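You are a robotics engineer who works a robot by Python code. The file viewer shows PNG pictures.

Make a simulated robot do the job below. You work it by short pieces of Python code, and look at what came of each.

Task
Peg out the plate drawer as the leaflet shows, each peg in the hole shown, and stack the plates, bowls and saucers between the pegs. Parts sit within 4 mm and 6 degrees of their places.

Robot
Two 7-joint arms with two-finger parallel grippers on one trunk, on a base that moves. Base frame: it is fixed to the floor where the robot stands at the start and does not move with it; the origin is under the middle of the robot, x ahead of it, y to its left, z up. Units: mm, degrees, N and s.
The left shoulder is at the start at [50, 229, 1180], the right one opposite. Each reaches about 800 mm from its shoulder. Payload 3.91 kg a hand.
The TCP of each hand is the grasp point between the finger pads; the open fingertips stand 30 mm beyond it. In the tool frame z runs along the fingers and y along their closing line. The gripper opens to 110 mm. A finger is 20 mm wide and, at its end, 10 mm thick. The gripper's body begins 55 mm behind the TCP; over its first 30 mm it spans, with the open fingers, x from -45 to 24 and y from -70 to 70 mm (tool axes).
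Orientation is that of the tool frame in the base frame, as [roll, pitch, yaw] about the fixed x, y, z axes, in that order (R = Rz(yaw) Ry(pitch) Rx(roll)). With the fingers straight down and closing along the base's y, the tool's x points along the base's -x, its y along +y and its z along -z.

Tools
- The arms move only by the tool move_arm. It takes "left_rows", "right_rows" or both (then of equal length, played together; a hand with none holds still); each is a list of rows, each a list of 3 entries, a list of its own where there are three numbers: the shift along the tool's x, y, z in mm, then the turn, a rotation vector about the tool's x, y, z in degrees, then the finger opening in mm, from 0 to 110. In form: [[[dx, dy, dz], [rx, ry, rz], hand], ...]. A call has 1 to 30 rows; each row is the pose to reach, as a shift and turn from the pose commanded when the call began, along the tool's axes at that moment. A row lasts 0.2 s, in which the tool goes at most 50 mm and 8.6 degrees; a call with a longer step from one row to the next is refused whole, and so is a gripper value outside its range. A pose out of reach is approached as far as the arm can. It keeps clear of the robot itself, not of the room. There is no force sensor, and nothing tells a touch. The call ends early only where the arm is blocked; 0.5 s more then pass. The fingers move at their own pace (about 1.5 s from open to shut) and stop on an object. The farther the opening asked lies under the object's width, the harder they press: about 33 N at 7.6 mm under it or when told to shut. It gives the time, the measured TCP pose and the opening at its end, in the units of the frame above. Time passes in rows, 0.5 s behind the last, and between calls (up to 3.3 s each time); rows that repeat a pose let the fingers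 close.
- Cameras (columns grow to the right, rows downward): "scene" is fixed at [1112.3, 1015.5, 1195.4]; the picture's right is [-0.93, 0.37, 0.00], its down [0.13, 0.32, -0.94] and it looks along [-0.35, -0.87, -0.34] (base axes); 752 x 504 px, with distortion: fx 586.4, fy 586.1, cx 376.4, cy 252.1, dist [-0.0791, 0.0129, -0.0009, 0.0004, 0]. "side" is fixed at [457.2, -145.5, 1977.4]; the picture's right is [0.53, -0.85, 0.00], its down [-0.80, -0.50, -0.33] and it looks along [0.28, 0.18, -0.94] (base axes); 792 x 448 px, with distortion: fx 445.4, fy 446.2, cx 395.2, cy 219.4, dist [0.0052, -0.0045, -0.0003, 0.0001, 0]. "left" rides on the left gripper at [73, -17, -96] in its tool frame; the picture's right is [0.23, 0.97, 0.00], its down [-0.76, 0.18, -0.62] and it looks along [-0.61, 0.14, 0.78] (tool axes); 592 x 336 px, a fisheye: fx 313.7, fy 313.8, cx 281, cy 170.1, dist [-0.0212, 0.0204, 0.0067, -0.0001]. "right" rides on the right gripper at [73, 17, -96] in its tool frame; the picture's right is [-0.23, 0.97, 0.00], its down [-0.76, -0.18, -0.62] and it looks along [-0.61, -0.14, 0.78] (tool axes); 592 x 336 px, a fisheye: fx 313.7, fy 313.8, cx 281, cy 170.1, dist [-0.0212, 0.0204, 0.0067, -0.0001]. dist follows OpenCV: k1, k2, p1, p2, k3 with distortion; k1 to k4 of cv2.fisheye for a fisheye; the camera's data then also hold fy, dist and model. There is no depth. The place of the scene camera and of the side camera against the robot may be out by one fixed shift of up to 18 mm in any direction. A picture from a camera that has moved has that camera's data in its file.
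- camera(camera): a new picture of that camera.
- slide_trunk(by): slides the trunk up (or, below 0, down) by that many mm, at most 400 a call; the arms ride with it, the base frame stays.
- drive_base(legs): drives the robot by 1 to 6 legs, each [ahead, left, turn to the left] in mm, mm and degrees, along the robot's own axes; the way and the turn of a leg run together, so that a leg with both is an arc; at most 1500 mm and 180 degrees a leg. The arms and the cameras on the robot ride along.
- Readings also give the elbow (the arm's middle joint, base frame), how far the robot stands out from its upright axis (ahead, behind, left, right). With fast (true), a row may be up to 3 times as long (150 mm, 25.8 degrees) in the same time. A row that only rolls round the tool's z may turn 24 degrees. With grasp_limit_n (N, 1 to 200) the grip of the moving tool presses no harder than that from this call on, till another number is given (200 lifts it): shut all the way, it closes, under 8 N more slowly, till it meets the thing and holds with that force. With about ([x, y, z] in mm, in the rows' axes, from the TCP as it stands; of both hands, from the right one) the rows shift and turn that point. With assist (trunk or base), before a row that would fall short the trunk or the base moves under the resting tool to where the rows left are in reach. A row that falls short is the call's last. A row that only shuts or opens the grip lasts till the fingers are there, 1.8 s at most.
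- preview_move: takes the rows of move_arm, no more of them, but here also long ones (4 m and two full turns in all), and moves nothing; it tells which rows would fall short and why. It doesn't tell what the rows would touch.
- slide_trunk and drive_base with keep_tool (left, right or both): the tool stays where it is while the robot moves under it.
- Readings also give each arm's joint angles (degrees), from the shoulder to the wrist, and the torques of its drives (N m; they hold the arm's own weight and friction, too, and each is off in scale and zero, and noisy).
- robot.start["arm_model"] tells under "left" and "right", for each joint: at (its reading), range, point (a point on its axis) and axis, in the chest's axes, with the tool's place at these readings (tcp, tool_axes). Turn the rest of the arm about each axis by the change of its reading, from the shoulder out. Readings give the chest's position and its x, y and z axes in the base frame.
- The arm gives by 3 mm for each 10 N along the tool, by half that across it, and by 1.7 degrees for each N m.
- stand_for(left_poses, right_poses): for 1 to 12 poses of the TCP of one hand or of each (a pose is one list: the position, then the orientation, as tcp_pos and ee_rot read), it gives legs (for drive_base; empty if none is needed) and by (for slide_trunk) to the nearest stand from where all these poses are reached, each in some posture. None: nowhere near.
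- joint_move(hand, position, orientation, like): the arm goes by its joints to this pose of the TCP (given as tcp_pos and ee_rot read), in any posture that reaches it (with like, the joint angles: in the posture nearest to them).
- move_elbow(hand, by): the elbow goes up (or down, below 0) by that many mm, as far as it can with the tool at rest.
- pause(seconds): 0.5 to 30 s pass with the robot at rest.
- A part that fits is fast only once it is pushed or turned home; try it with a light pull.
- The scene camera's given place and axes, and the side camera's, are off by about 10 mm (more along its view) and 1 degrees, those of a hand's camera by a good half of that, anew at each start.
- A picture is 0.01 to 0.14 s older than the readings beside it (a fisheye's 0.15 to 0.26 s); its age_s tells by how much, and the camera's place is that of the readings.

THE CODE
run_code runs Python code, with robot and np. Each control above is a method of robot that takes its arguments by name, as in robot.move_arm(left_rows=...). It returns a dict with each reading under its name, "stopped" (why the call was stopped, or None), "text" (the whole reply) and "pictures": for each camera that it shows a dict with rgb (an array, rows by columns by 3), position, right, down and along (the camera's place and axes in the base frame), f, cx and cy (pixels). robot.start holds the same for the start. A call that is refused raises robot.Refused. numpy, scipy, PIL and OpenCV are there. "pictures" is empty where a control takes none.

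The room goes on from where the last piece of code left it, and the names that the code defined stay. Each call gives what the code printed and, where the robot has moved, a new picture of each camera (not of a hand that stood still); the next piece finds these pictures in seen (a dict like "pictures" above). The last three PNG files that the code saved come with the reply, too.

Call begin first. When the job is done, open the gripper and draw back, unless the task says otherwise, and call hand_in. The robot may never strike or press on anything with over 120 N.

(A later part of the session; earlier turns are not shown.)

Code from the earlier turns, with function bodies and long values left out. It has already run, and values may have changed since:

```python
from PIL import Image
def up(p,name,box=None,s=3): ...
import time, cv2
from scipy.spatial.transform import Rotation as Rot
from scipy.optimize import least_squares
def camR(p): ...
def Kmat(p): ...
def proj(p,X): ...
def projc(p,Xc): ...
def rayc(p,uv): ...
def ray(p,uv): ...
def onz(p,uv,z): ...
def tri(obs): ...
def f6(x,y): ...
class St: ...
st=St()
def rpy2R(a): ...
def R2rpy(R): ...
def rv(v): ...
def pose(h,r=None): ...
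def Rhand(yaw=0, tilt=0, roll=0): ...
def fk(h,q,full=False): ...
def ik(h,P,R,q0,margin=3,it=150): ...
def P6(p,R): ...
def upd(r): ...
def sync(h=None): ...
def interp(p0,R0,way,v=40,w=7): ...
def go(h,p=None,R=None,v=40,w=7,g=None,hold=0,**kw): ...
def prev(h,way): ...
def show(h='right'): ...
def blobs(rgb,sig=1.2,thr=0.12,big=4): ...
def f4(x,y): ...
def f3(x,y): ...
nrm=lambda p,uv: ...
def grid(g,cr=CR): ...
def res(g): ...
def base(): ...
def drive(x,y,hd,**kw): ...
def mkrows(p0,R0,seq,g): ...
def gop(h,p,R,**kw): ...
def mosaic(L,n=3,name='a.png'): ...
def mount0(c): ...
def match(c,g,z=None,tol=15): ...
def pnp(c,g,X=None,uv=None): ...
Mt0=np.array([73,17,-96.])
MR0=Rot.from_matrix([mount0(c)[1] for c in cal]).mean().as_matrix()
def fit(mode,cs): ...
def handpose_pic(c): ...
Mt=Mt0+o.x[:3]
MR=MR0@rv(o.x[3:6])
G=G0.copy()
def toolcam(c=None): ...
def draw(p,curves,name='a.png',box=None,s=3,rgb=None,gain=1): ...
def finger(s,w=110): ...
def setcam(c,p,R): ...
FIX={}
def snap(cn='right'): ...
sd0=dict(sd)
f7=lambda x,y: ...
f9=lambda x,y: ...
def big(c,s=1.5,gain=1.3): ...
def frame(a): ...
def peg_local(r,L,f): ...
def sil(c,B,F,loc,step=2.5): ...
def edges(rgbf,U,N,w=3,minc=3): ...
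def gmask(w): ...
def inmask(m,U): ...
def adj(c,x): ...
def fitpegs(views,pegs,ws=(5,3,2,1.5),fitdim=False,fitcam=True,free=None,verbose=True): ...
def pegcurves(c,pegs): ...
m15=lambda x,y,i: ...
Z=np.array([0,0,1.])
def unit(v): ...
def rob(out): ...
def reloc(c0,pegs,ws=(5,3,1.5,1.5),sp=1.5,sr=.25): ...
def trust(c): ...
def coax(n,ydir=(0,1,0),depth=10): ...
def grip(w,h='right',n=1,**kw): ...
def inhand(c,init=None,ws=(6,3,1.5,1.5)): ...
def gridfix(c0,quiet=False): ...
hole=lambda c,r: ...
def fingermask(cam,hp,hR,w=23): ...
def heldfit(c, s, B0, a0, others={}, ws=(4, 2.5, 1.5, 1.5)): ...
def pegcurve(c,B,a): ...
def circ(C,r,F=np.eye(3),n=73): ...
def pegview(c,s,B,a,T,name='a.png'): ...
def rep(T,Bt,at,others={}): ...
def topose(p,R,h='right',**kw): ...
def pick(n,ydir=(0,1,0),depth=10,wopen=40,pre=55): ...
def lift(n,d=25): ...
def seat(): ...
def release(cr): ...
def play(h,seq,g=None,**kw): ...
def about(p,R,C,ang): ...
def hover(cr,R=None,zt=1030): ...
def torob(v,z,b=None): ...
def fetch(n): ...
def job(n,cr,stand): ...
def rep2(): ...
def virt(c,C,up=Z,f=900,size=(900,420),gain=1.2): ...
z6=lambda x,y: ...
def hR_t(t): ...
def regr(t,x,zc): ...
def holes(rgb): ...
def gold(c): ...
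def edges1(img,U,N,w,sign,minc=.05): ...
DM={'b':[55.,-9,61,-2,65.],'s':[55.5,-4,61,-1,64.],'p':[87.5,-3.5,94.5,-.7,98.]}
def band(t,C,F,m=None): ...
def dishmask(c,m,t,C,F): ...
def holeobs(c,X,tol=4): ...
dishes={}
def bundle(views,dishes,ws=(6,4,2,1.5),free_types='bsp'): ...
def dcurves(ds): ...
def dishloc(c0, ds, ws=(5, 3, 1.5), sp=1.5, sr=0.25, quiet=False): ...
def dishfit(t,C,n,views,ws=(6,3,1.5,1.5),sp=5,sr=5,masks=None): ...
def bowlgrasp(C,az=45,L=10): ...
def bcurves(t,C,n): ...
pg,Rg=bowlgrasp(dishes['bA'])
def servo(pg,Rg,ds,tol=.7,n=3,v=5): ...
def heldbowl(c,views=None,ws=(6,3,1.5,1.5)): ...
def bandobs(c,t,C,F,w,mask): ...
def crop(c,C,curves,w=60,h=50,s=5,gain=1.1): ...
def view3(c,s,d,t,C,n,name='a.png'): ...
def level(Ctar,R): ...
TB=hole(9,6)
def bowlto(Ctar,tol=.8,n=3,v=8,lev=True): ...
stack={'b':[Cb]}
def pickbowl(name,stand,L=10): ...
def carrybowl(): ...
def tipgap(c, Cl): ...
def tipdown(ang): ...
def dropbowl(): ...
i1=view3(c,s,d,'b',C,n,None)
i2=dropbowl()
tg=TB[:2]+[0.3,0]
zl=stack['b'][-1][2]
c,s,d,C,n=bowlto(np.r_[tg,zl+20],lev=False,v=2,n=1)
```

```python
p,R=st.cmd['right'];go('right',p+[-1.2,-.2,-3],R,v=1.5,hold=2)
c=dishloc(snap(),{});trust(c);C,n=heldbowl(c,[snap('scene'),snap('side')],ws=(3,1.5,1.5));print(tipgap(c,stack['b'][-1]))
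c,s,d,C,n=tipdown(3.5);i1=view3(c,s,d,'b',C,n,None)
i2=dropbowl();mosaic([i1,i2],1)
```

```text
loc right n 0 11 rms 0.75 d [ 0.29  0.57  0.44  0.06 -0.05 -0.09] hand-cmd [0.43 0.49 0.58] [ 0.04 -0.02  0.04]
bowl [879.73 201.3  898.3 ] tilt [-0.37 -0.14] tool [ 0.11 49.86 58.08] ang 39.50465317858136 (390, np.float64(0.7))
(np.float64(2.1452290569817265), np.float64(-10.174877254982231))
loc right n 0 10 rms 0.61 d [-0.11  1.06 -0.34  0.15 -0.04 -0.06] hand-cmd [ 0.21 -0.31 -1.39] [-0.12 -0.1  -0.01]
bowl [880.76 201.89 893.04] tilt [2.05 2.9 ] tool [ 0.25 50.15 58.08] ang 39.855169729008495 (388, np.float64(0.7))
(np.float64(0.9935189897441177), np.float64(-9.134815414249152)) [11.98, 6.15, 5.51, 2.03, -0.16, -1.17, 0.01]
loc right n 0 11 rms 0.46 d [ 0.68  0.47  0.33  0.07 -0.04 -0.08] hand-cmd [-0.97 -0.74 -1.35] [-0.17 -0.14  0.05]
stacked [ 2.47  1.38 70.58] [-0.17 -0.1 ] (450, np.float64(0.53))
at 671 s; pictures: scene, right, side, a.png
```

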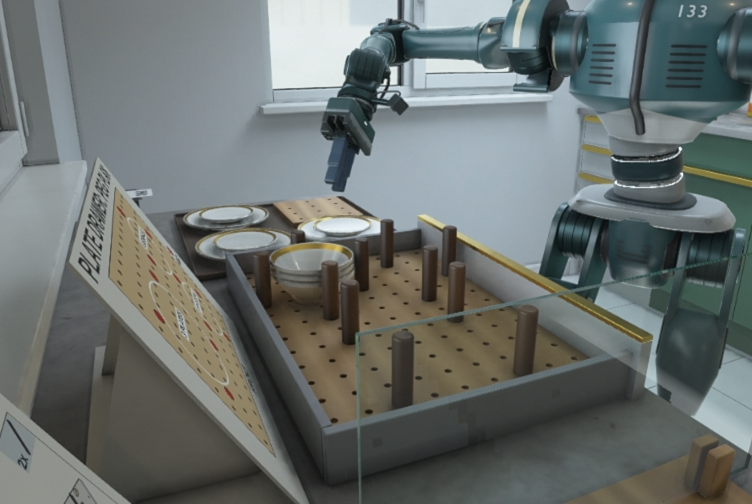

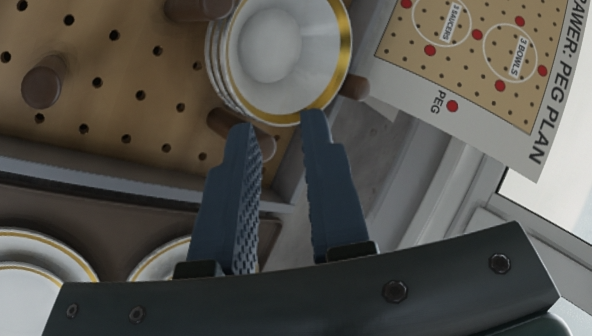

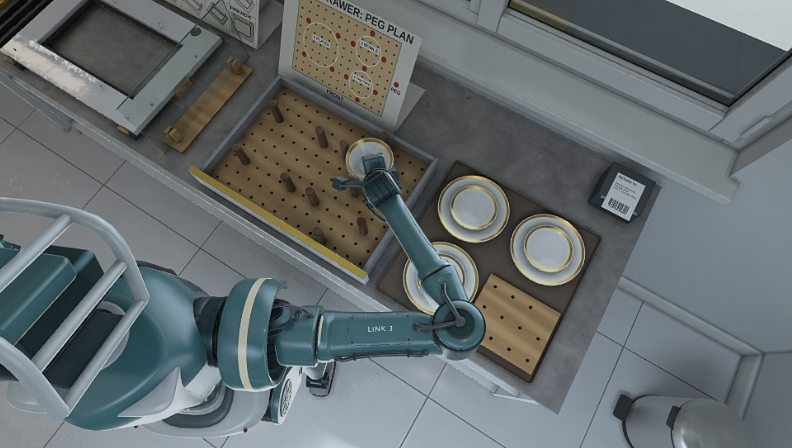

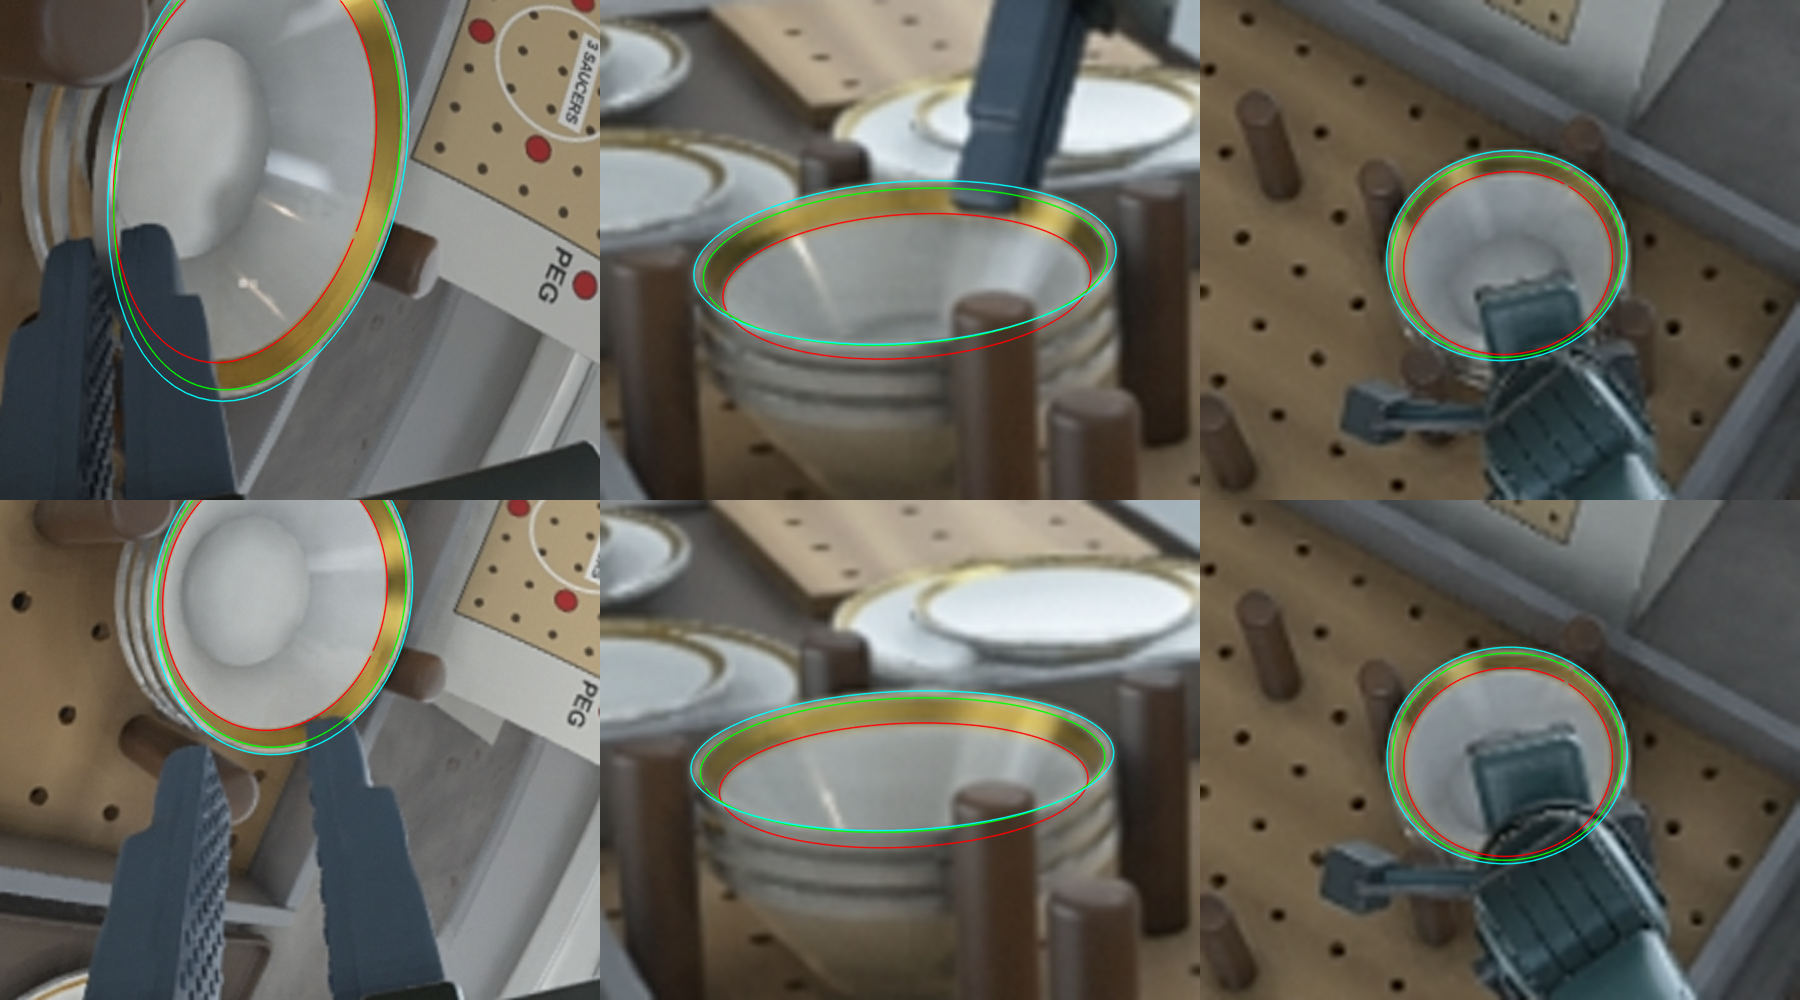

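```python
topose(torob([400,-330],1090),Rhand(-20,0),v=30,w=6)
drive(215,130,0);show();show('left')
topose([560,560,1080],Rhand(0,0),h='left');show('left')
def snapraw(cn):
    o=robot.camera(camera=cn);c=dict(o['pictures'][cn]);c['tp'],c['tR']=pose(cn,o if cn+'_tcp_pos' in o else None);c['g']=st.r[cn+'_grip_width'];c['hand']=cn;return c
calL=[]
plan=[([700,440,1040],Rhand(0,0)),([740,440,990],Rhand(0,-20)),([760,450,985],Rhand(-30,0)),([760,420,985],Rhand(45,0)),([770,400,985],Rhand(90,0)),([760,440,1000],Rhand(150,0)),([790,430,1000],Rhand(0,35,-180)),([780,420,1000],Rhand(-45,45,-180)),([760,400,1000],Rhand(-80,40,-170)),([760,440,1030],Rhand(110,0)),([740,420,1000],Rhand(-60,35,-90)),([740,440,1000],Rhand(30,0)),([700,420,1000],Rhand(0,-30))]
for p,R in plan:
    try: topose(p,R,h='left',hold=3,w=6,v=30)
    except RuntimeError as e: print(p,e); continue
    show('left');calL.append(snapraw('left'))
mosaic(calL,3)
```

```text
base [219.  132.5   0.3] [216.7, 129.5, 1201.0] [457.0, 295.0, 566.0, 579.0]
right [ 615.6 -203.  1088.7] [179.8, -0.1, 130.0] g 20.1 err [0. 0. 0.] [0. 0. 0.] q [73.2, 67.7, -54.5, 112.5, -88.2, 110.5, -86.9] elb [397.1, -379.4, 1171.1]
left [ 415.5  550.9 1000.5] [179.9, -0.1, 179.9] g 110.0 err [0. 0. 0.] [0. 0. 0.] q [101.2, 120.5, -100.2, 140.5, -94.0, 94.3, -159.7] elb [128.8, 639.0, 1168.2]
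left [ 561.2  559.4 1079.4] [180.0, -0.1, 179.8] g 110.0 err [ 1.2 -0.6 -0.6] [ 0.   0.1 -0.2] q [102.6, 89.3, -89.6, 114.5, -84.3, 102.0, -154.2] elb [291.4, 667.5, 1203.0]
left [ 700.2  440.7 1038.5] [-179.8, -0.2, -179.6] g 110.0 err [ 0.2  0.7 -1.5] [-0.2  0.2  0.4] q [100.2, 56.9, -98.9, 94.6, -84.3, 89.3, -142.4] elb [449.2, 606.3, 1230.1]
left [740.3 440.3 989.9] [179.7, -19.8, -179.9] g 110.0 err [ 0.3  0.3 -0.1] [ 0.28 -0.2  -0.  ] q [92.4, 38.2, -101.2, 61.3, -76.3, 100.8, -157.3] elb [520.4, 536.4, 1210.1]
[760, 450, 985] left hand would fall short: row 1 (row 1: joint 7 at its end (1 is at the shoulder); short by 8.0 mm and 12.0 degrees; another posture of the arm reaches the last pose; with assist the robot looks for a place from which the rows are in reach)
left [759.2 420.6 985.4] [-179.9, -0.1, -135.3] g 110.0 err [-0.8  0.6  0.4] [-0.14  0.   -0.3 ] q [94.0, 45.3, -100.7, 78.7, -85.6, 82.7, -102.6] elb [498.7, 564.8, 1211.1]
left [771.2 398.3 985. ] [-180.0, -0.2, -89.7] g 110.0 err [ 1.2 -1.7  0. ] [-0.2 -0.   0.3] q [94.1, 41.2, -101.7, 75.6, -84.7, 82.1, -56.0] elb [512.1, 550.4, 1213.2]
left [ 760.7  441.9 1000.7] [-179.7, 0.1, -30.2] g 110.0 err [0.7 1.9 0.7] [ 0.31 -0.06 -0.2 ] q [95.9, 47.1, -101.4, 77.7, -84.8, 84.0, -0.3] elb [487.3, 570.7, 1220.6]
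left [787.9 427.3 999.8] [180.0, -34.9, 0.0] g 110.0 err [-2.1 -2.7 -0.2] [-0.   0.1  0. ] q [95.5, 58.0, -104.2, 100.5, -116.3, 56.0, 52.7] elb [448.8, 611.6, 1206.2]
left [780.7 422.  999.7] [179.9, -45.1, -44.7] g 110.0 err [ 0.7  2.  -0.3] [-0.12 -0.02  0.23] q [85.9, 65.7, -95.6, 92.2, -71.5, 39.0, -29.2] elb [414.7, 636.3, 1181.3]
left [ 760.5  398.4 1001.3] [-171.7, -39.4, -93.3] g 110.0 err [ 0.5 -1.6  1.3] [-0.13 -0.   -0.33] q [82.9, 56.5, -88.4, 76.8, -55.5, 67.1, -79.5] elb [453.7, 605.5, 1173.5]
left [ 759.3  443.3 1029.8] [179.9, 0.0, -70.0] g 110.0 err [-0.7  3.3 -0.2] [-0.03  0.09  0.  ] q [102.1, 47.0, -104.7, 77.6, -80.7, 86.2, -40.6] elb [488.3, 571.4, 1234.9]
left [740.4 417.4 999.7] [-144.8, 0.4, -149.8] g 110.0 err [ 0.4 -2.6 -0.3] [ 0.03 -0.45  0.2 ] q [87.7, 65.8, -93.9, 93.4, -69.8, 55.2, -130.0] elb [414.0, 631.0, 1187.6]
left [739.8 441.9 999.7] [179.6, -0.2, -150.0] g 110.0 err [-0.2  1.9 -0.3] [ 0.25  0.37 -0.  ] q [100.0, 49.9, -105.8, 83.5, -82.6, 83.0, -117.7] elb [478.5, 583.4, 1225.3]
left [700.3 418.7 998.2] [-180.0, -30.0, 179.9] g 110.0 err [ 0.3 -1.3 -1.8] [-0.   0.  -0.1] q [94.6, 38.3, -104.4, 66.4, -68.3, 107.7, -152.2] elb [520.3, 534.8, 1208.4]
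at 706 s; pictures: scene, right, left, side, a.png
```

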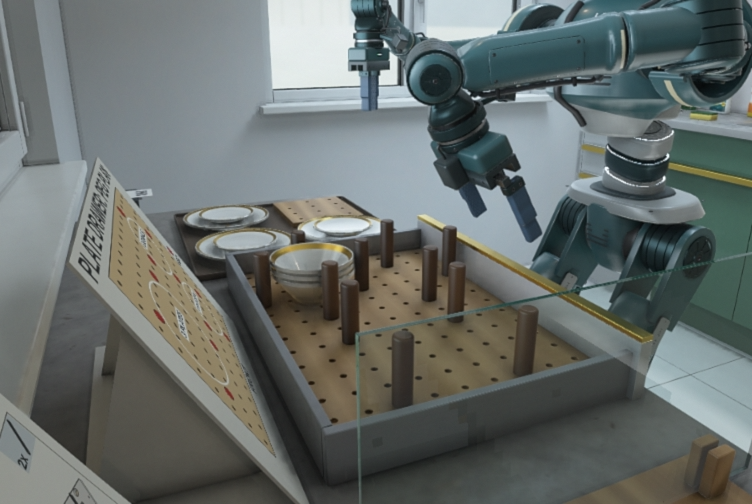

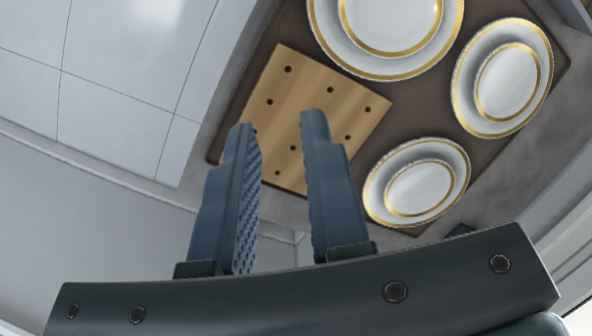

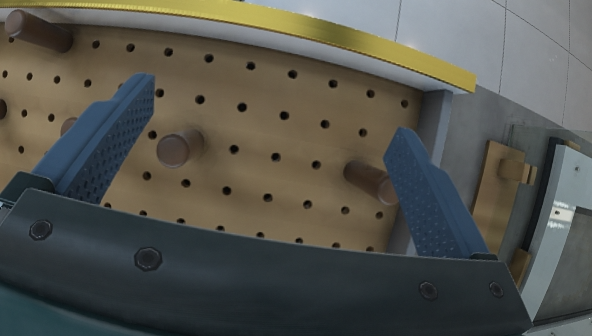

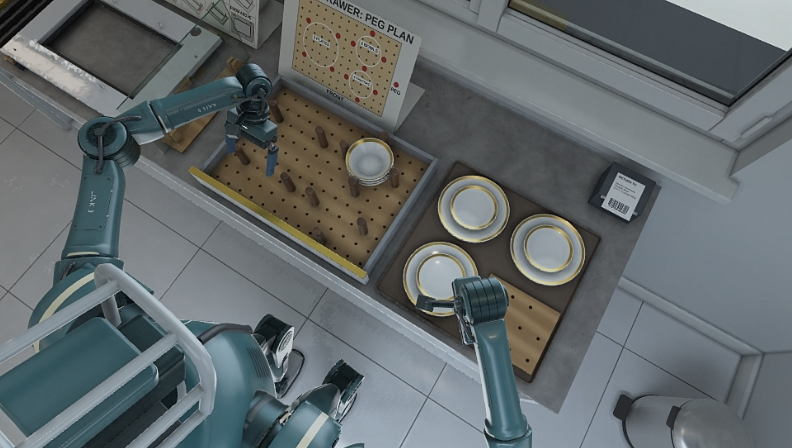

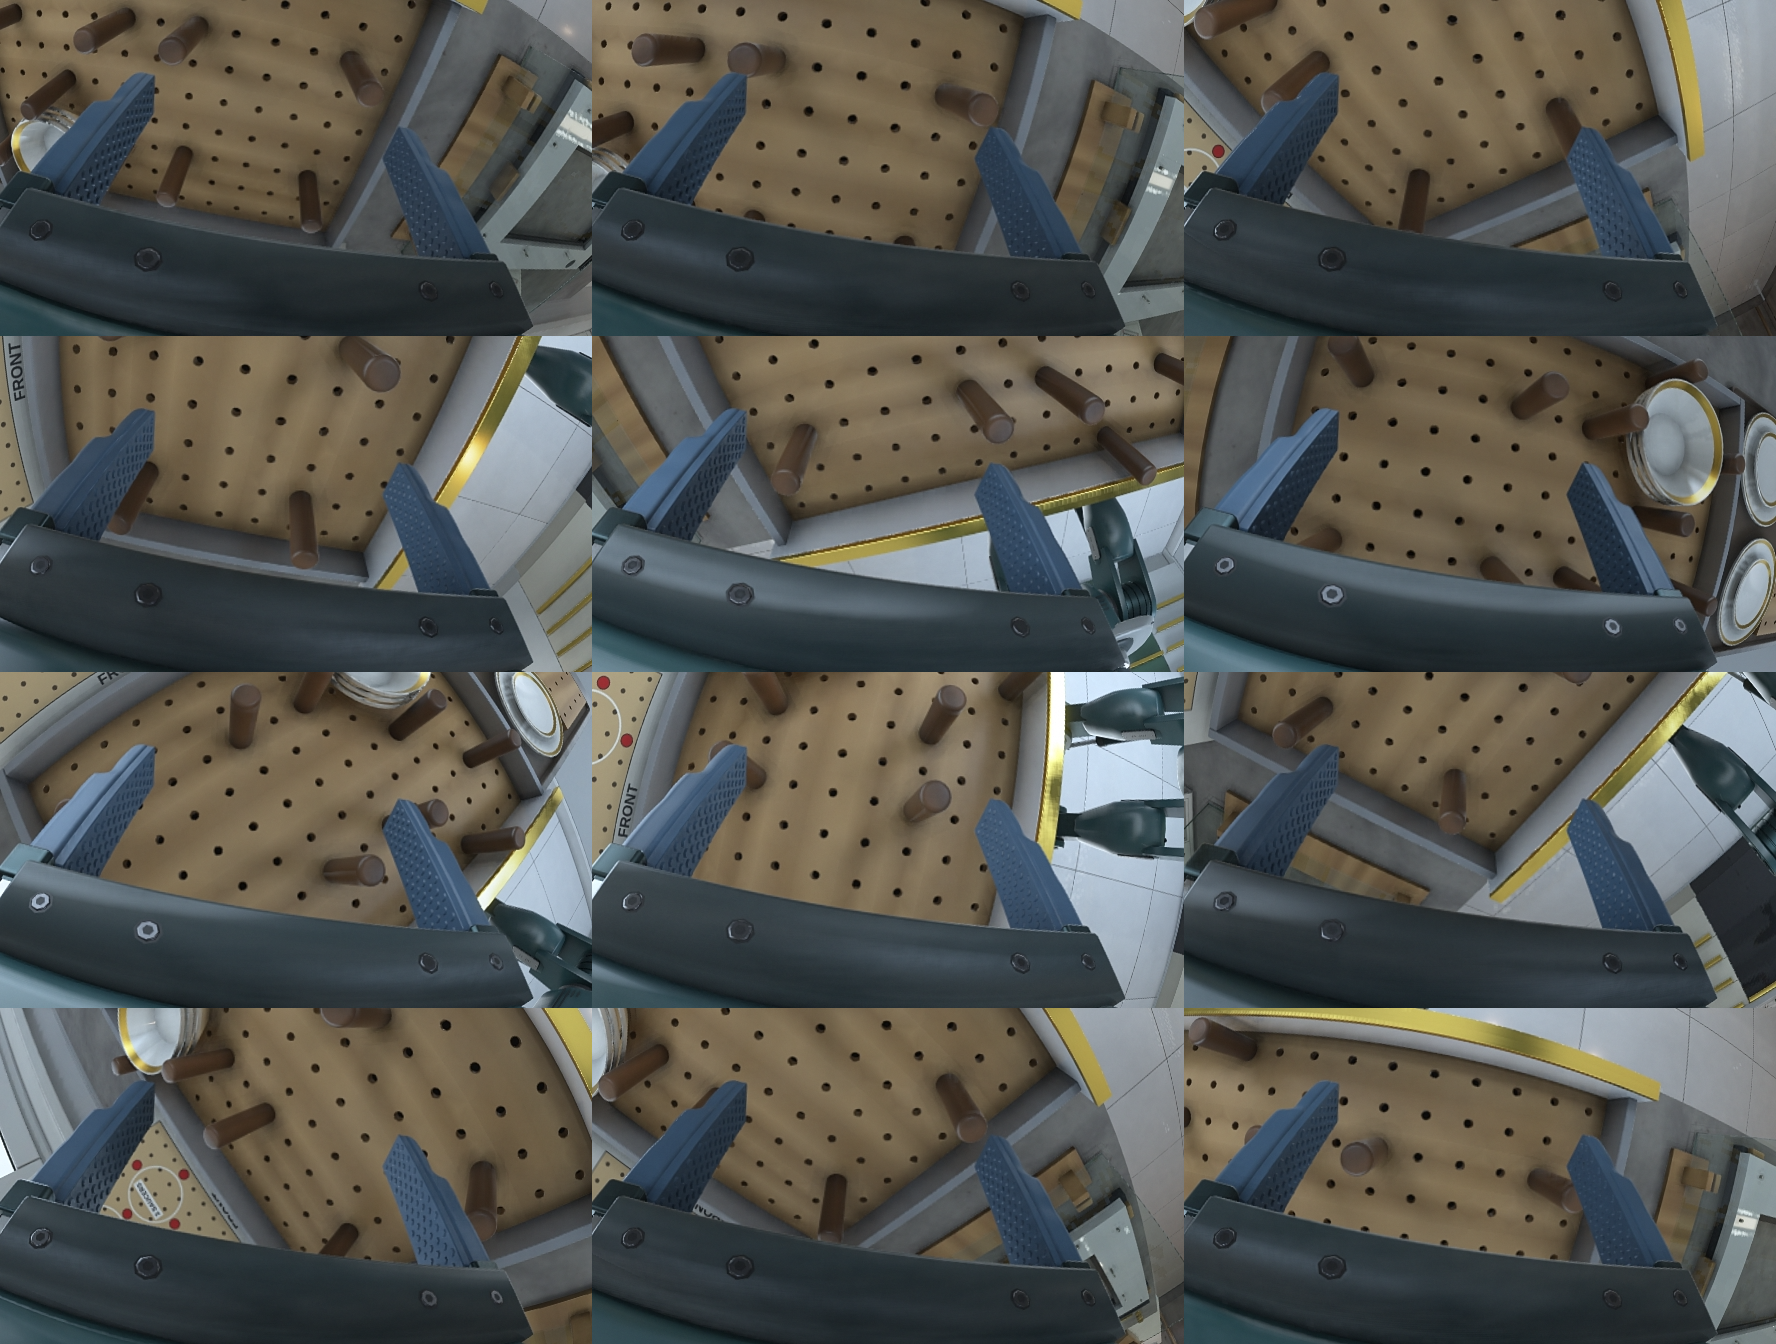

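```python
Mt0L=np.array([73,-17,-96.]);MR0L=Rot.from_matrix([mount0(c)[1] for c in calL]).mean().as_matrix()
print(np.mean([mount0(c)[0] for c in calL],0))
for c in calL:
    c['h']=holes(c['rgb']);match(c,G,tol=19)
    X=onz(c,c['uv'],G[2]);dv=np.median(X-grid(G)[c['id']],0)
    p,R,e=pnp(c,G);cc=dict(c);setcam(cc,p,R);match(cc,G,tol=2);c['pp'],c['pR'],e=pnp(cc,G);print(len(cc['id']),round(e,2),dv,c['pp']-c['position'])
def f(x):
    out=[]
    for c in calL:
        tR=camR(c).T@MR0L.T;tp2=c['position']-tR@Mt0L
        for k,(tp,tR) in enumerate(((c['tp'],c['tR']),(tp2,tR))):
            cp=tp+tR@(Mt0L+x[:3])+(x[9:12] if k else x[6:9]);cR=tR@MR0L@rv(x[3:6])
            out.append(np.r_[cp-c['pp'],6*Rot.from_matrix(cR@c['pR'].T).as_rotvec(degrees=True)])
    return np.r_[np.ravel(out),x[6:]*.7]
o=least_squares(f,np.zeros(12));print(o.x,o.fun[:-6].reshape(-1,6).std(0));print(np.sqrt(np.diag(np.linalg.inv(o.jac.T@o.jac)))*o.fun.std())
MtL=Mt0L+o.x[:3];MRL=MR0L@rv(o.x[3:6]);print(MtL)
TL={k:calL[0][k] for k in('f','fy','cx','cy','dist','model')};setcam(TL,MtL,MRL)
draw(TL,[finger(1),finger(-1),[0,0,0]],rgb=calL[7]['rgb'],gain=1.4);
```

```text
[ 72.6  -16.93 -96.1 ]
49 0.11 [-7.54 -5.8   0.  ] [ 7.61  2.89 -4.61]
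37 0.11 [-7.46 -5.12  0.  ] [ 5.08  3.21 -7.2 ]
39 0.12 [-1.7  -7.18  0.  ] [ 2.25  5.34 -4.89]
36 0.11 [ 3.67 -6.84  0.  ] [-2.53  6.17 -4.52]
33 0.11 [5.37 0.05 0.  ] [-6.03  0.12 -5.98]
37 0.1 [4.53 5.38 0.  ] [-1.2  -5.17 -7.44]
48 0.11 [ 7.55 -1.13  0.  ] [-4.41 -3.04 -8.81]
37 0.09 [ 3.22 -6.77  0.  ] [-1.71  2.08 -8.28]
23 0.08 [ 7.17 -5.3   0.  ] [-5.61  3.31 -3.79]
41 0.12 [-4.38 -5.11  0.  ] [ 6.42  2.19 -6.02]
39 0.1 [-4.28 -7.79  0.  ] [ 4.41  5.78 -5.44]
30 0.11 [-5.72 -5.12  0.  ] [ 4.3   3.83 -6.97]
[-6.73  3.79  4.67 -0.51  0.22 -0.29  0.51 -0.67 -0.1   0.71 -0.89 -0.15] [0.63 0.73 0.59 0.46 0.63 0.51]
[0.16 0.14 0.32 0.02 0.02 0.02 0.19 0.18 0.34 0.19 0.18 0.34]
[ 66.27 -13.21 -91.33]
at 706 s; pictures: a.png
```

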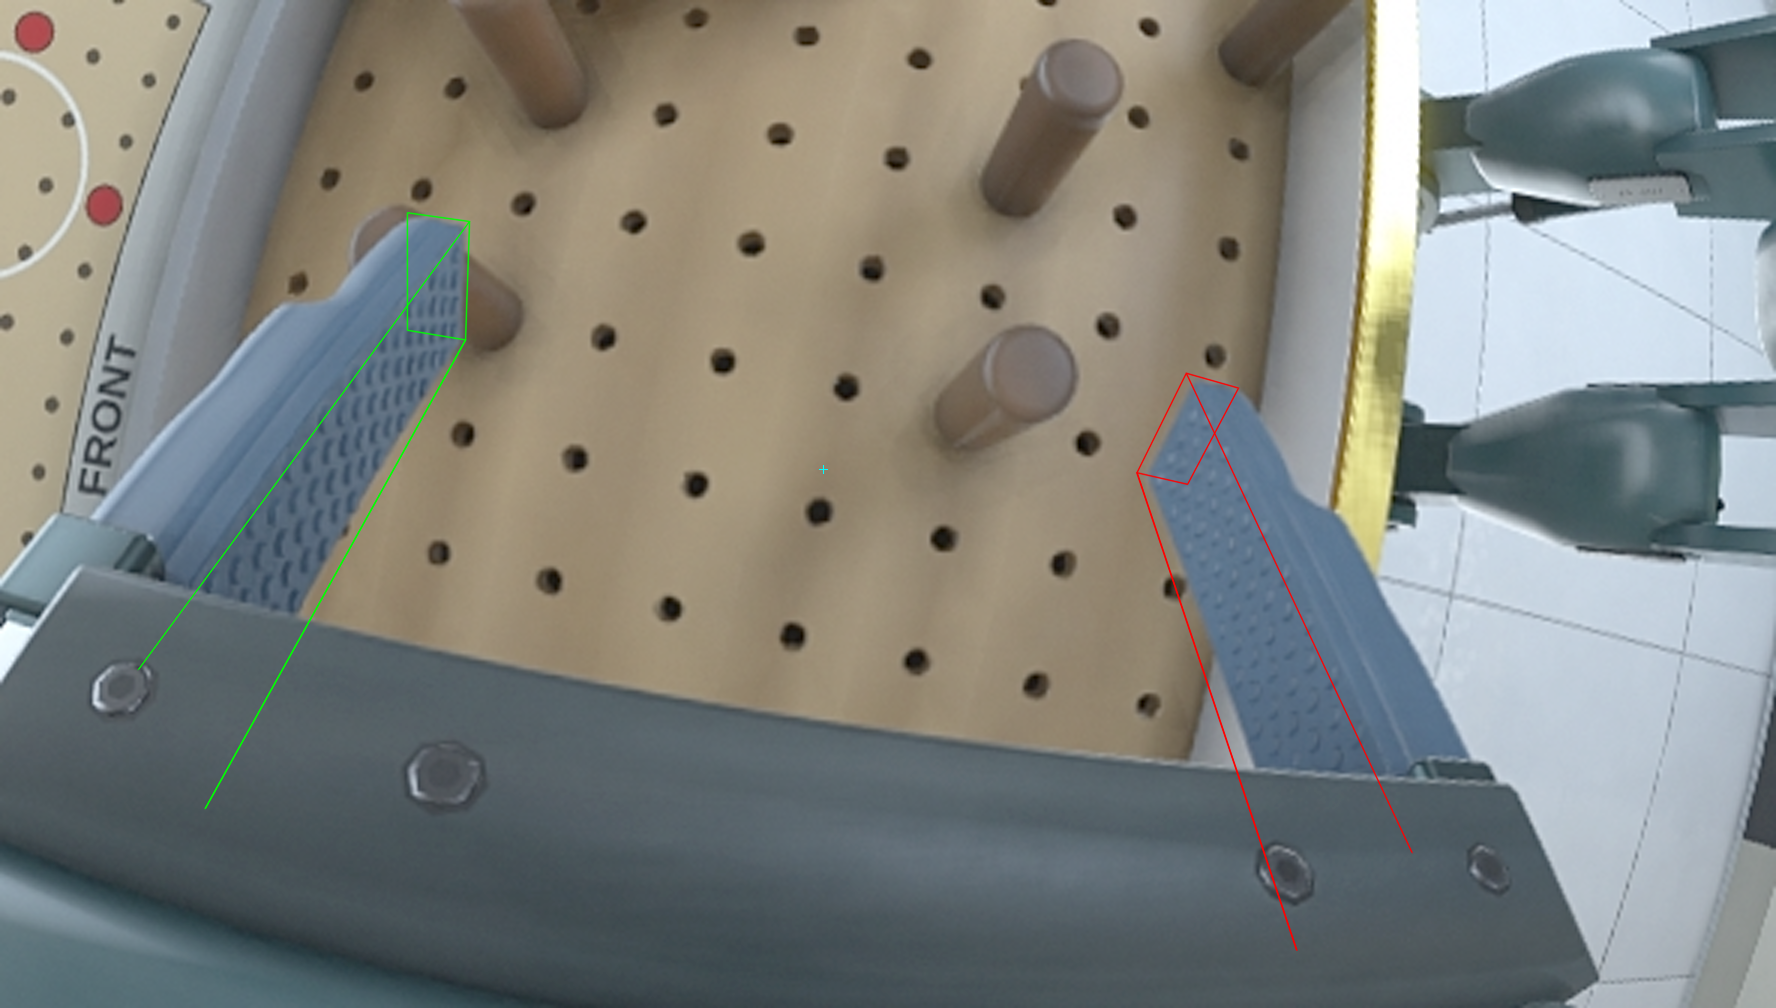

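```python
print('right wall foot',onz(sd0,[(625,290),(700,330),(760,360)],0),'bin',onz(sd0,[(622,408),(700,420)],0))
def gmaskL(w):
    m=np.zeros((336,592),np.uint8)
    cv2.fillPoly(m,[np.array([(0,200),(22,183),(120,205),(220,226),(320,242),(420,253),(510,256),(540,336),(0,336)])],1)
    for s in(1,-1):
        for z0,z1,th in((-55,5,17),(5,31,11.5)):
            P=np.array([[x,s*y,z] for x in(-10.5,10.5) for y in(w/2,w/2+th) for z in(z0,z1)],float)
            cv2.fillConvexPoly(m,cv2.convexHull(np.round(proj(TL,P)).astype(np.int32)),1)
    return cv2.dilate(m,np.ones((7,7),np.uint8))
def snap(cn='right'):
    o=robot.camera(camera=cn);c=dict(o['pictures'][cn])
    if cn in('left','right'):
        m0,r0,mt,mr=(Mt0,MR0,Mt,MR) if cn=='right' else (Mt0L,MR0L,MtL,MRL)
        c['tp'],c['tR']=pose(cn,o if cn+'_tcp_pos' in o else None);c['g']=st.r[cn+'_grip_width'];c['hand']=cn
        R2=camR(c).T@r0.T;p2=c['position']-R2@m0
        c['hp']=(p2+c['tp'])/2;c['hR']=Rot.from_matrix([R2,c['tR']]).mean().as_matrix()
        setcam(c,c['hp']+c['hR']@mt,c['hR']@mr)
    else: setcam(c,*FIX[cn])
    return c
def trust(c): st.cmd[c.get('hand','right')]=(c['hp'].copy(),c['hR'].copy())
HS=('left','right')
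def go2(tl,tr,v=20,w=5,hold=0,g=None,check=False):
    tg={'left':tl,'right':tr};n=1
    for h in HS: n=max(n,len(interp(*st.cmd[h],[tg[h]],v,w)))
    seq={}
    for h in HS:
        p0,R0=st.cmd[h];p1,R1=np.array(tg[h][0],float),tg[h][1];rvv=Rot.from_matrix(R0.T@R1).as_rotvec()
        seq[h]=[(p0+(p1-p0)*i/n,R0@Rot.from_rotvec(rvv*i/n).as_matrix()) for i in range(1,n+1)];seq[h]+=seq[h][-1:]*hold
        if g is not None: st.grip[h]=float(g)
    if check:
        t=robot.preview_move(**{h+'_rows':mkrows(*st.cmd[h],seq[h][-1:],st.grip[h]) for h in HS})['text']
        if not t.startswith('every'): raise RuntimeError(t)
    for i in range(0,n+hold,28):
        r=upd(robot.move_arm(**{h+'_rows':mkrows(*st.cmd[h],seq[h][i:i+28],st.grip[h]) for h in HS}))
        for h in HS: st.cmd[h]=seq[h][i:i+28][-1]
        e=[np.linalg.norm(pose(h)[0]-st.cmd[h][0]) for h in HS]
        if r.get('stopped') or max(e)>14: print(e,r['text'][:500]);raise RuntimeError('two-hand move off')
    return r
topose([680,400,1060],Rhand(0,0),h='left',g=32)
for yw in (90,180,270): topose([680,380,1060],Rhand(yw,0),h='left')
show('left')
for yw in (-120,-200,-270): topose([680,-110,1060],Rhand(yw,0),g=32)
show()
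```

```text
right wall foot [[ 1281.61  -810.13     0.  ]
 [ 1287.66 -1145.58    -0.  ]
 [ 1300.17 -1397.79     0.  ]] bin [[  826.2   -981.97     0.  ]
 [  948.13 -1263.02     0.  ]]
left [ 679.4  381.7 1058. ] [179.8, 0.2, 90.1] g 31.6 err [-0.6  1.7 -2. ] [-0.2 -0.2  0.1] q [113.4, 51.0, -111.0, 101.7, -76.4, 84.6, 137.3] elb [462.9, 586.4, 1274.0]
right [ 680.4 -107.7 1060.1] [-179.8, -0.3, -90.2] g 32.0 err [0.4 2.3 0.1] [-0.3 -0.2 -0.2] q [83.7, 49.4, -71.4, 101.4, -91.7, 104.5, 141.2] elb [482.8, -319.4, 1175.1]
at 725 s; pictures: scene, right, left, side
```

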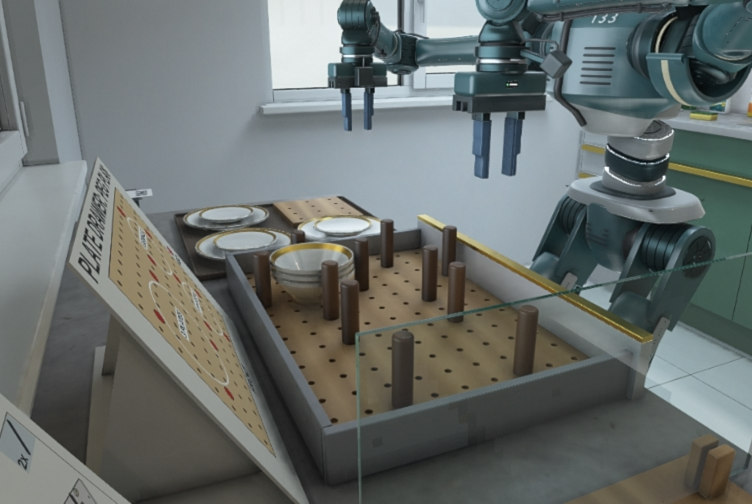

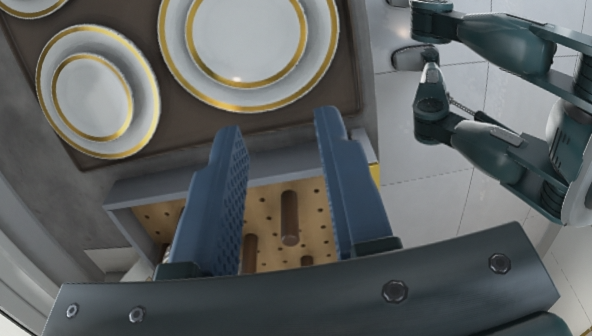

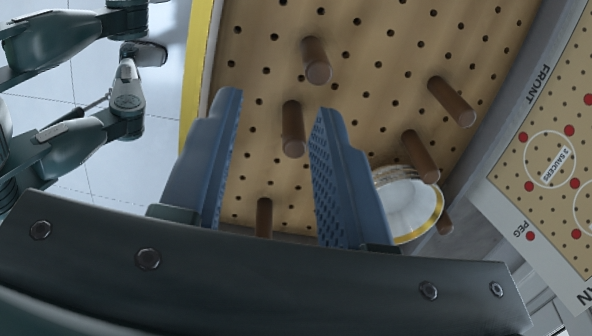

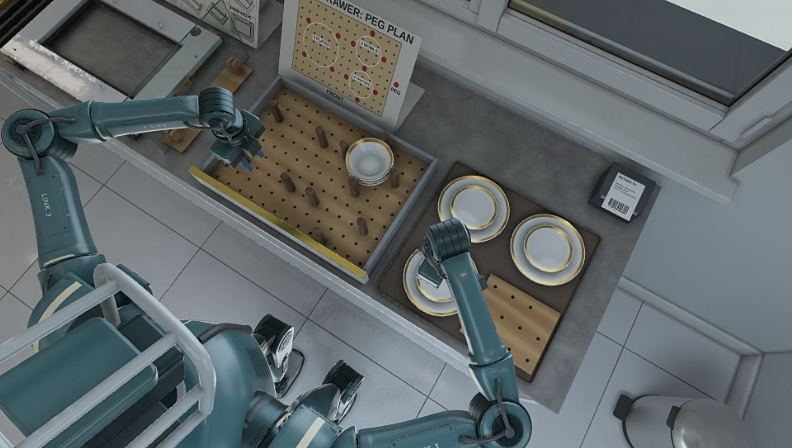

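```python
LIP={'s':4.5,'p':5.0};WG=32.
def clamp(t,C,ax,gap=0.,e=3.5,th=5.):
    # ax: azimuth of the direction from the right hand to the left hand
    out=[]
    for az in (ax+180,ax):   # left hand looks along ax+180, right along ax
        u=-np.array([np.cos(np.radians(az)),np.sin(np.radians(az)),0]);R=Rhand(az,th)
        out.append((np.array(C)+u*(np.sqrt(DM[t][4]**2-WG**2/4)+gap)-Z*LIP[t]-R@[-10,0,30-e],R))
    return out
def wristF(h,tau0=None):
    r=st.r;q=r[h+'_joint angles'];p,R,pts,axs=fk(h,q,True);Cc=np.array(r['chest axes']).T
    pc=p+R@[-10,0,27];J=np.cross(axs,pc-pts)/1000
    d=np.array(r[h+'_joint torques'])-(st.tau0[h] if tau0 is None else tau0)
    Jw=(J@Cc.T)[4:6,:2];return np.linalg.solve(Jw,d[4:6])   # force of the hand on the thing, world xy
def zero_tau(): st.tau0={h:np.array(st.r[h+'_joint torques']) for h in HS}
drive(200,-440,35);drive(255,-440,35)
CS_=dishes['sA']
tl,tr=clamp('s',CS_+Z*170,135,gap=40);go2(tl,tr,v=25,check=True,g=WG)
for z,gp in ((130,10),(130,-4),(70,-4),(130,-4),(70,8)):
    tl,tr=clamp('s',CS_+Z*z,135,gap=gp);go2(tl,tr,v=10,hold=2,check=True);show('left');show();print(st.r['left_joint torques'],st.r['right_joint torques'])
```

```text
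base [ 197.7 -440.5   36. ] [196.6, -441.1, 1194.2] [520.0, 295.0, 528.0, 521.0]
base [ 254.7 -437.5   34.9] [255.8, -439.5, 1195.0] [520.0, 295.0, 528.0, 521.0]
left [657.5 -58.6 983.2] [-179.8, 4.7, 135.1] g 31.6 err [ 0.85  0.51 -2.43] [0.07 0.35 0.08] q [99.2, 19.1, -109.4, 73.4, -74.1, 73.1, 150.6] elb [361.2, 16.2, 1235.5]
right [ 774.4 -177.9  986.6] [-180.0, 4.7, -44.9] g 32.0 err [-1.09  0.05  0.97] [-0.21 -0.21  0.1 ] q [81.0, 15.5, -76.6, 61.6, -99.0, 92.7, 124.7] elb [711.3, -476.3, 1151.6]
[14.73, 0.61, 5.42, -0.51, -0.02, -0.09, 0.17] [22.09, 0.08, 3.98, 2.04, 0.03, -0.15, 0.08]
left [666.1 -69.6 984. ] [-179.8, 4.7, 135.1] g 31.6 err [-0.45 -0.59 -1.63] [0.07 0.35 0.08] q [98.9, 16.9, -109.0, 71.6, -73.9, 73.4, 151.1] elb [368.9, 5.1, 1233.8]
right [ 762.8 -168.3  984.5] [-180.0, 4.7, -44.9] g 32.0 err [-2.8  -0.25 -1.13] [-0.21 -0.21  0.1 ] q [80.9, 14.0, -76.8, 61.5, -99.2, 92.5, 126.0] elb [708.5, -470.6, 1151.9]
[15.14, 0.8, 5.4, -0.12, 0.0, -0.15, 0.2] [23.35, -0.44, 4.03, 1.47, 0.06, -0.03, -0.02]
left [666.7 -71.1 924.7] [-179.8, 4.7, 135.1] g 31.6 err [ 0.15 -2.09 -0.93] [0.07 0.35 0.08] q [92.3, 15.3, -111.4, 68.9, -77.4, 67.5, 150.6] elb [376.5, 4.3, 1206.3]
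right [ 764.  -168.4  925.4] [-180.0, 4.7, -44.9] g 32.0 err [-1.6  -0.35 -0.23] [-0.21 -0.21  0.1 ] q [75.3, 13.2, -79.2, 58.7, -102.1, 86.0, 124.1] elb [701.0, -469.8, 1124.3]
[15.81, 0.95, 5.37, 0.15, 0.0, -0.14, 0.17] [22.8, -0.51, 3.83, 2.4, 0.04, 0.02, 0.09]
left [666.7 -71.  985. ] [-179.8, 4.7, 135.1] g 31.6 err [ 0.15 -1.99 -0.63] [0.07 0.35 0.08] q [98.1, 16.9, -108.8, 71.4, -74.6, 73.0, 151.2] elb [372.5, 4.8, 1233.5]
right [ 763.7 -168.9  986.3] [-180.0, 4.7, -45.0] g 32.0 err [-1.9  -0.85  0.67] [-0.21 -0.21  0.  ] q [80.5, 14.1, -77.1, 61.4, -99.4, 91.9, 125.9] elb [708.7, -471.3, 1156.2]
[14.88, 0.66, 5.57, -0.59, -0.02, -0.07, 0.14] [22.44, -0.83, 3.95, 1.49, 0.06, -0.04, -0.02]
left [659.2 -61.5 924.8] [-179.8, 4.7, 135.1] g 31.6 err [ 1.13 -0.98 -0.83] [0.07 0.35 0.08] q [92.4, 17.5, -111.2, 70.7, -78.1, 67.4, 150.4] elb [366.0, 8.4, 1206.7]
right [ 774.1 -176.2  925.4] [-180.0, 4.8, -44.9] g 32.0 err [ 0.02  0.33 -0.23] [-0.14 -0.14  0.1 ] q [75.4, 14.5, -79.1, 58.6, -101.8, 86.0, 122.8] elb [704.8, -478.8, 1128.8]
[14.54, -0.17, 5.34, 0.02, -0.03, -0.11, 0.16] [22.23, 0.01, 3.77, 1.73, 0.04, -0.07, -0.03]
at 744 s; pictures: scene, right, left, side
```

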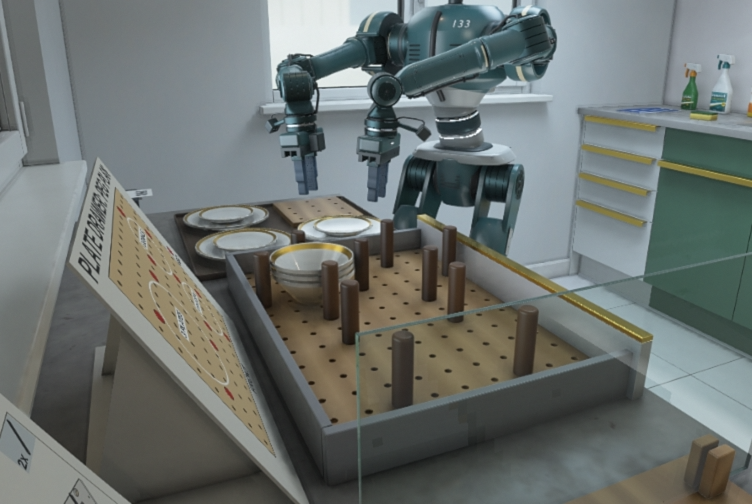

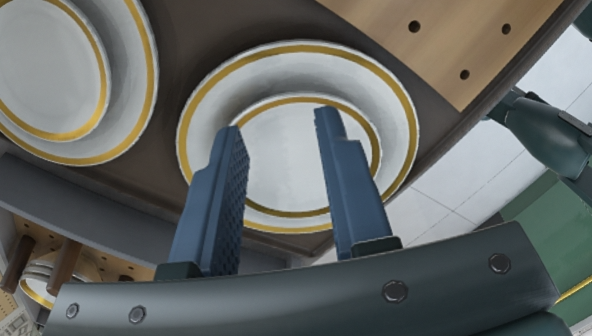

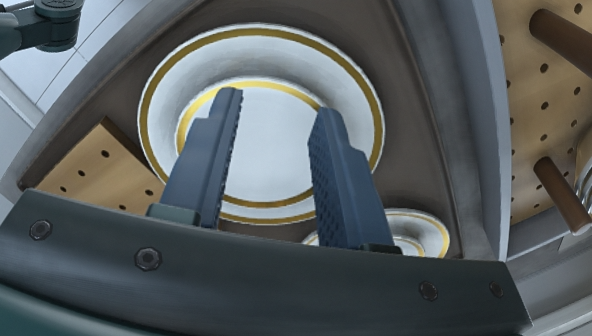

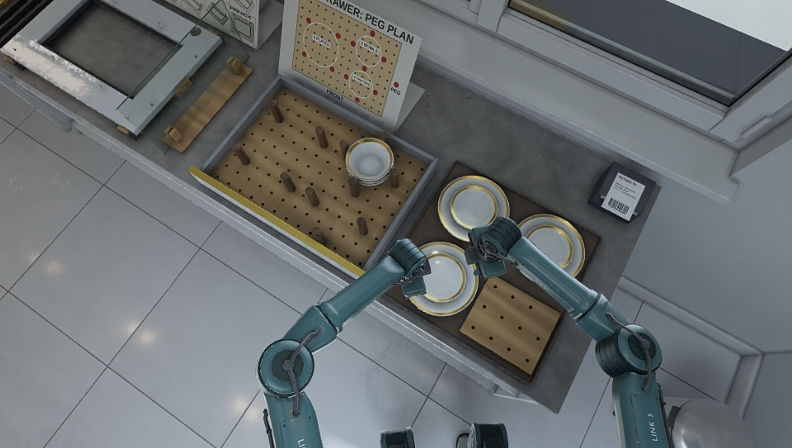

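```python
def loc2(ds,quiet=False,tr=True):
    cs={h:dishloc(snap(h),ds,quiet=quiet) for h in HS}
    if tr:
        for h in HS: trust(cs[h])
    return cs
def tips(c,w=WG): return c['hp']+np.array([[-10,w/2,30],[-10,-w/2,30]])@c['hR'].T
def clampstate(cs,t,C):
    for h in HS:
        T_=tips(cs[h]);print('  ',h,'radial gap',np.hypot(*(T_-C)[:,:2].T)-DM[t][4],'tip below top',C[2]-T_[:,2])
def approach(t,C,ax,ds,e=3.5,gap=4):
    tl,tr=clamp(t,C+Z*22,ax,gap=gap+2,e=e);go2(tl,tr,v=12,hold=2,check=True);cs=loc2(ds)
    tl,tr=clamp(t,C+Z*10,ax,gap=gap,e=e);go2(tl,tr,v=6,hold=2);cs=loc2(ds);clampstate(cs,t,C)
    tl,tr=clamp(t,C,ax,gap=gap,e=e)
    for k in range(3):
        go2(tl,tr,v=3,hold=2);cs=loc2(ds,True);clampstate(cs,t,C)
        er=max(np.abs((cs[h]['hp']-tt[0])*[.6,.6,1]).max() for h,tt in zip(HS,(tl,tr)))
        if er<.7: break
    return cs
def view2(cs,cv,name='a.png'):
    im=np.hstack([draw(cs[h],cv,None,(110,10,450,260),2.8) for h in HS])
    if name: Image.fromarray(im).save(name)
    return im
cs=approach('s',CS_,135,dishes);zero_tau();print(st.tau0)
view2(cs,bcurves('s',CS_,Z));
```

```text
loc left n 153 5 rms 0.69 d [ 0.29 -1.63 -0.31 -0.02  0.06 -0.05] hand-cmd [ 0.75 -2.11 -1.63] [ 0.05  0.39 -0.03]
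loc right n 430 3 rms 0.6 d [-0.23 -0.93 -0.55  0.01  0.11 -0.11] hand-cmd [ 0.03 -1.59 -1.1 ] [-0.19 -0.08 -0.04]
loc left n 151 2 rms 0.77 d [ 0.19 -1.56 -0.02 -0.05  0.08 -0.  ] hand-cmd [ 0.35 -0.23  0.12] [-0.13 -0.07 -0.03]
loc right n 397 3 rms 0.64 d [-0.41 -1.28  0.6   0.06 -0.   -0.19] hand-cmd [-0.15  0.38  0.15] [-0.    0.33  0.01]
   left radial gap [3.12 3.11] tip below top [-2.16 -2.18]
   right radial gap [3.1  3.11] tip below top [-2.29 -2.15]
   left radial gap [3.16 2.96] tip below top [6.7 6.7]
   right radial gap [3.58 3.06] tip below top [8.89 8.64]
   left radial gap [3.27 3.71] tip below top [8.19 8.23]
   right radial gap [3.67 3.88] tip below top [7.81 7.95]
{'left': array([14.61,  0.84,  5.07,  0.29,  0.02, -0.07,  0.09]), 'right': array([22.4 , -0.74,  3.37,  2.59,  0.01, -0.02,  0.04])}
at 748 s; pictures: scene, right, left, side, a.png
```

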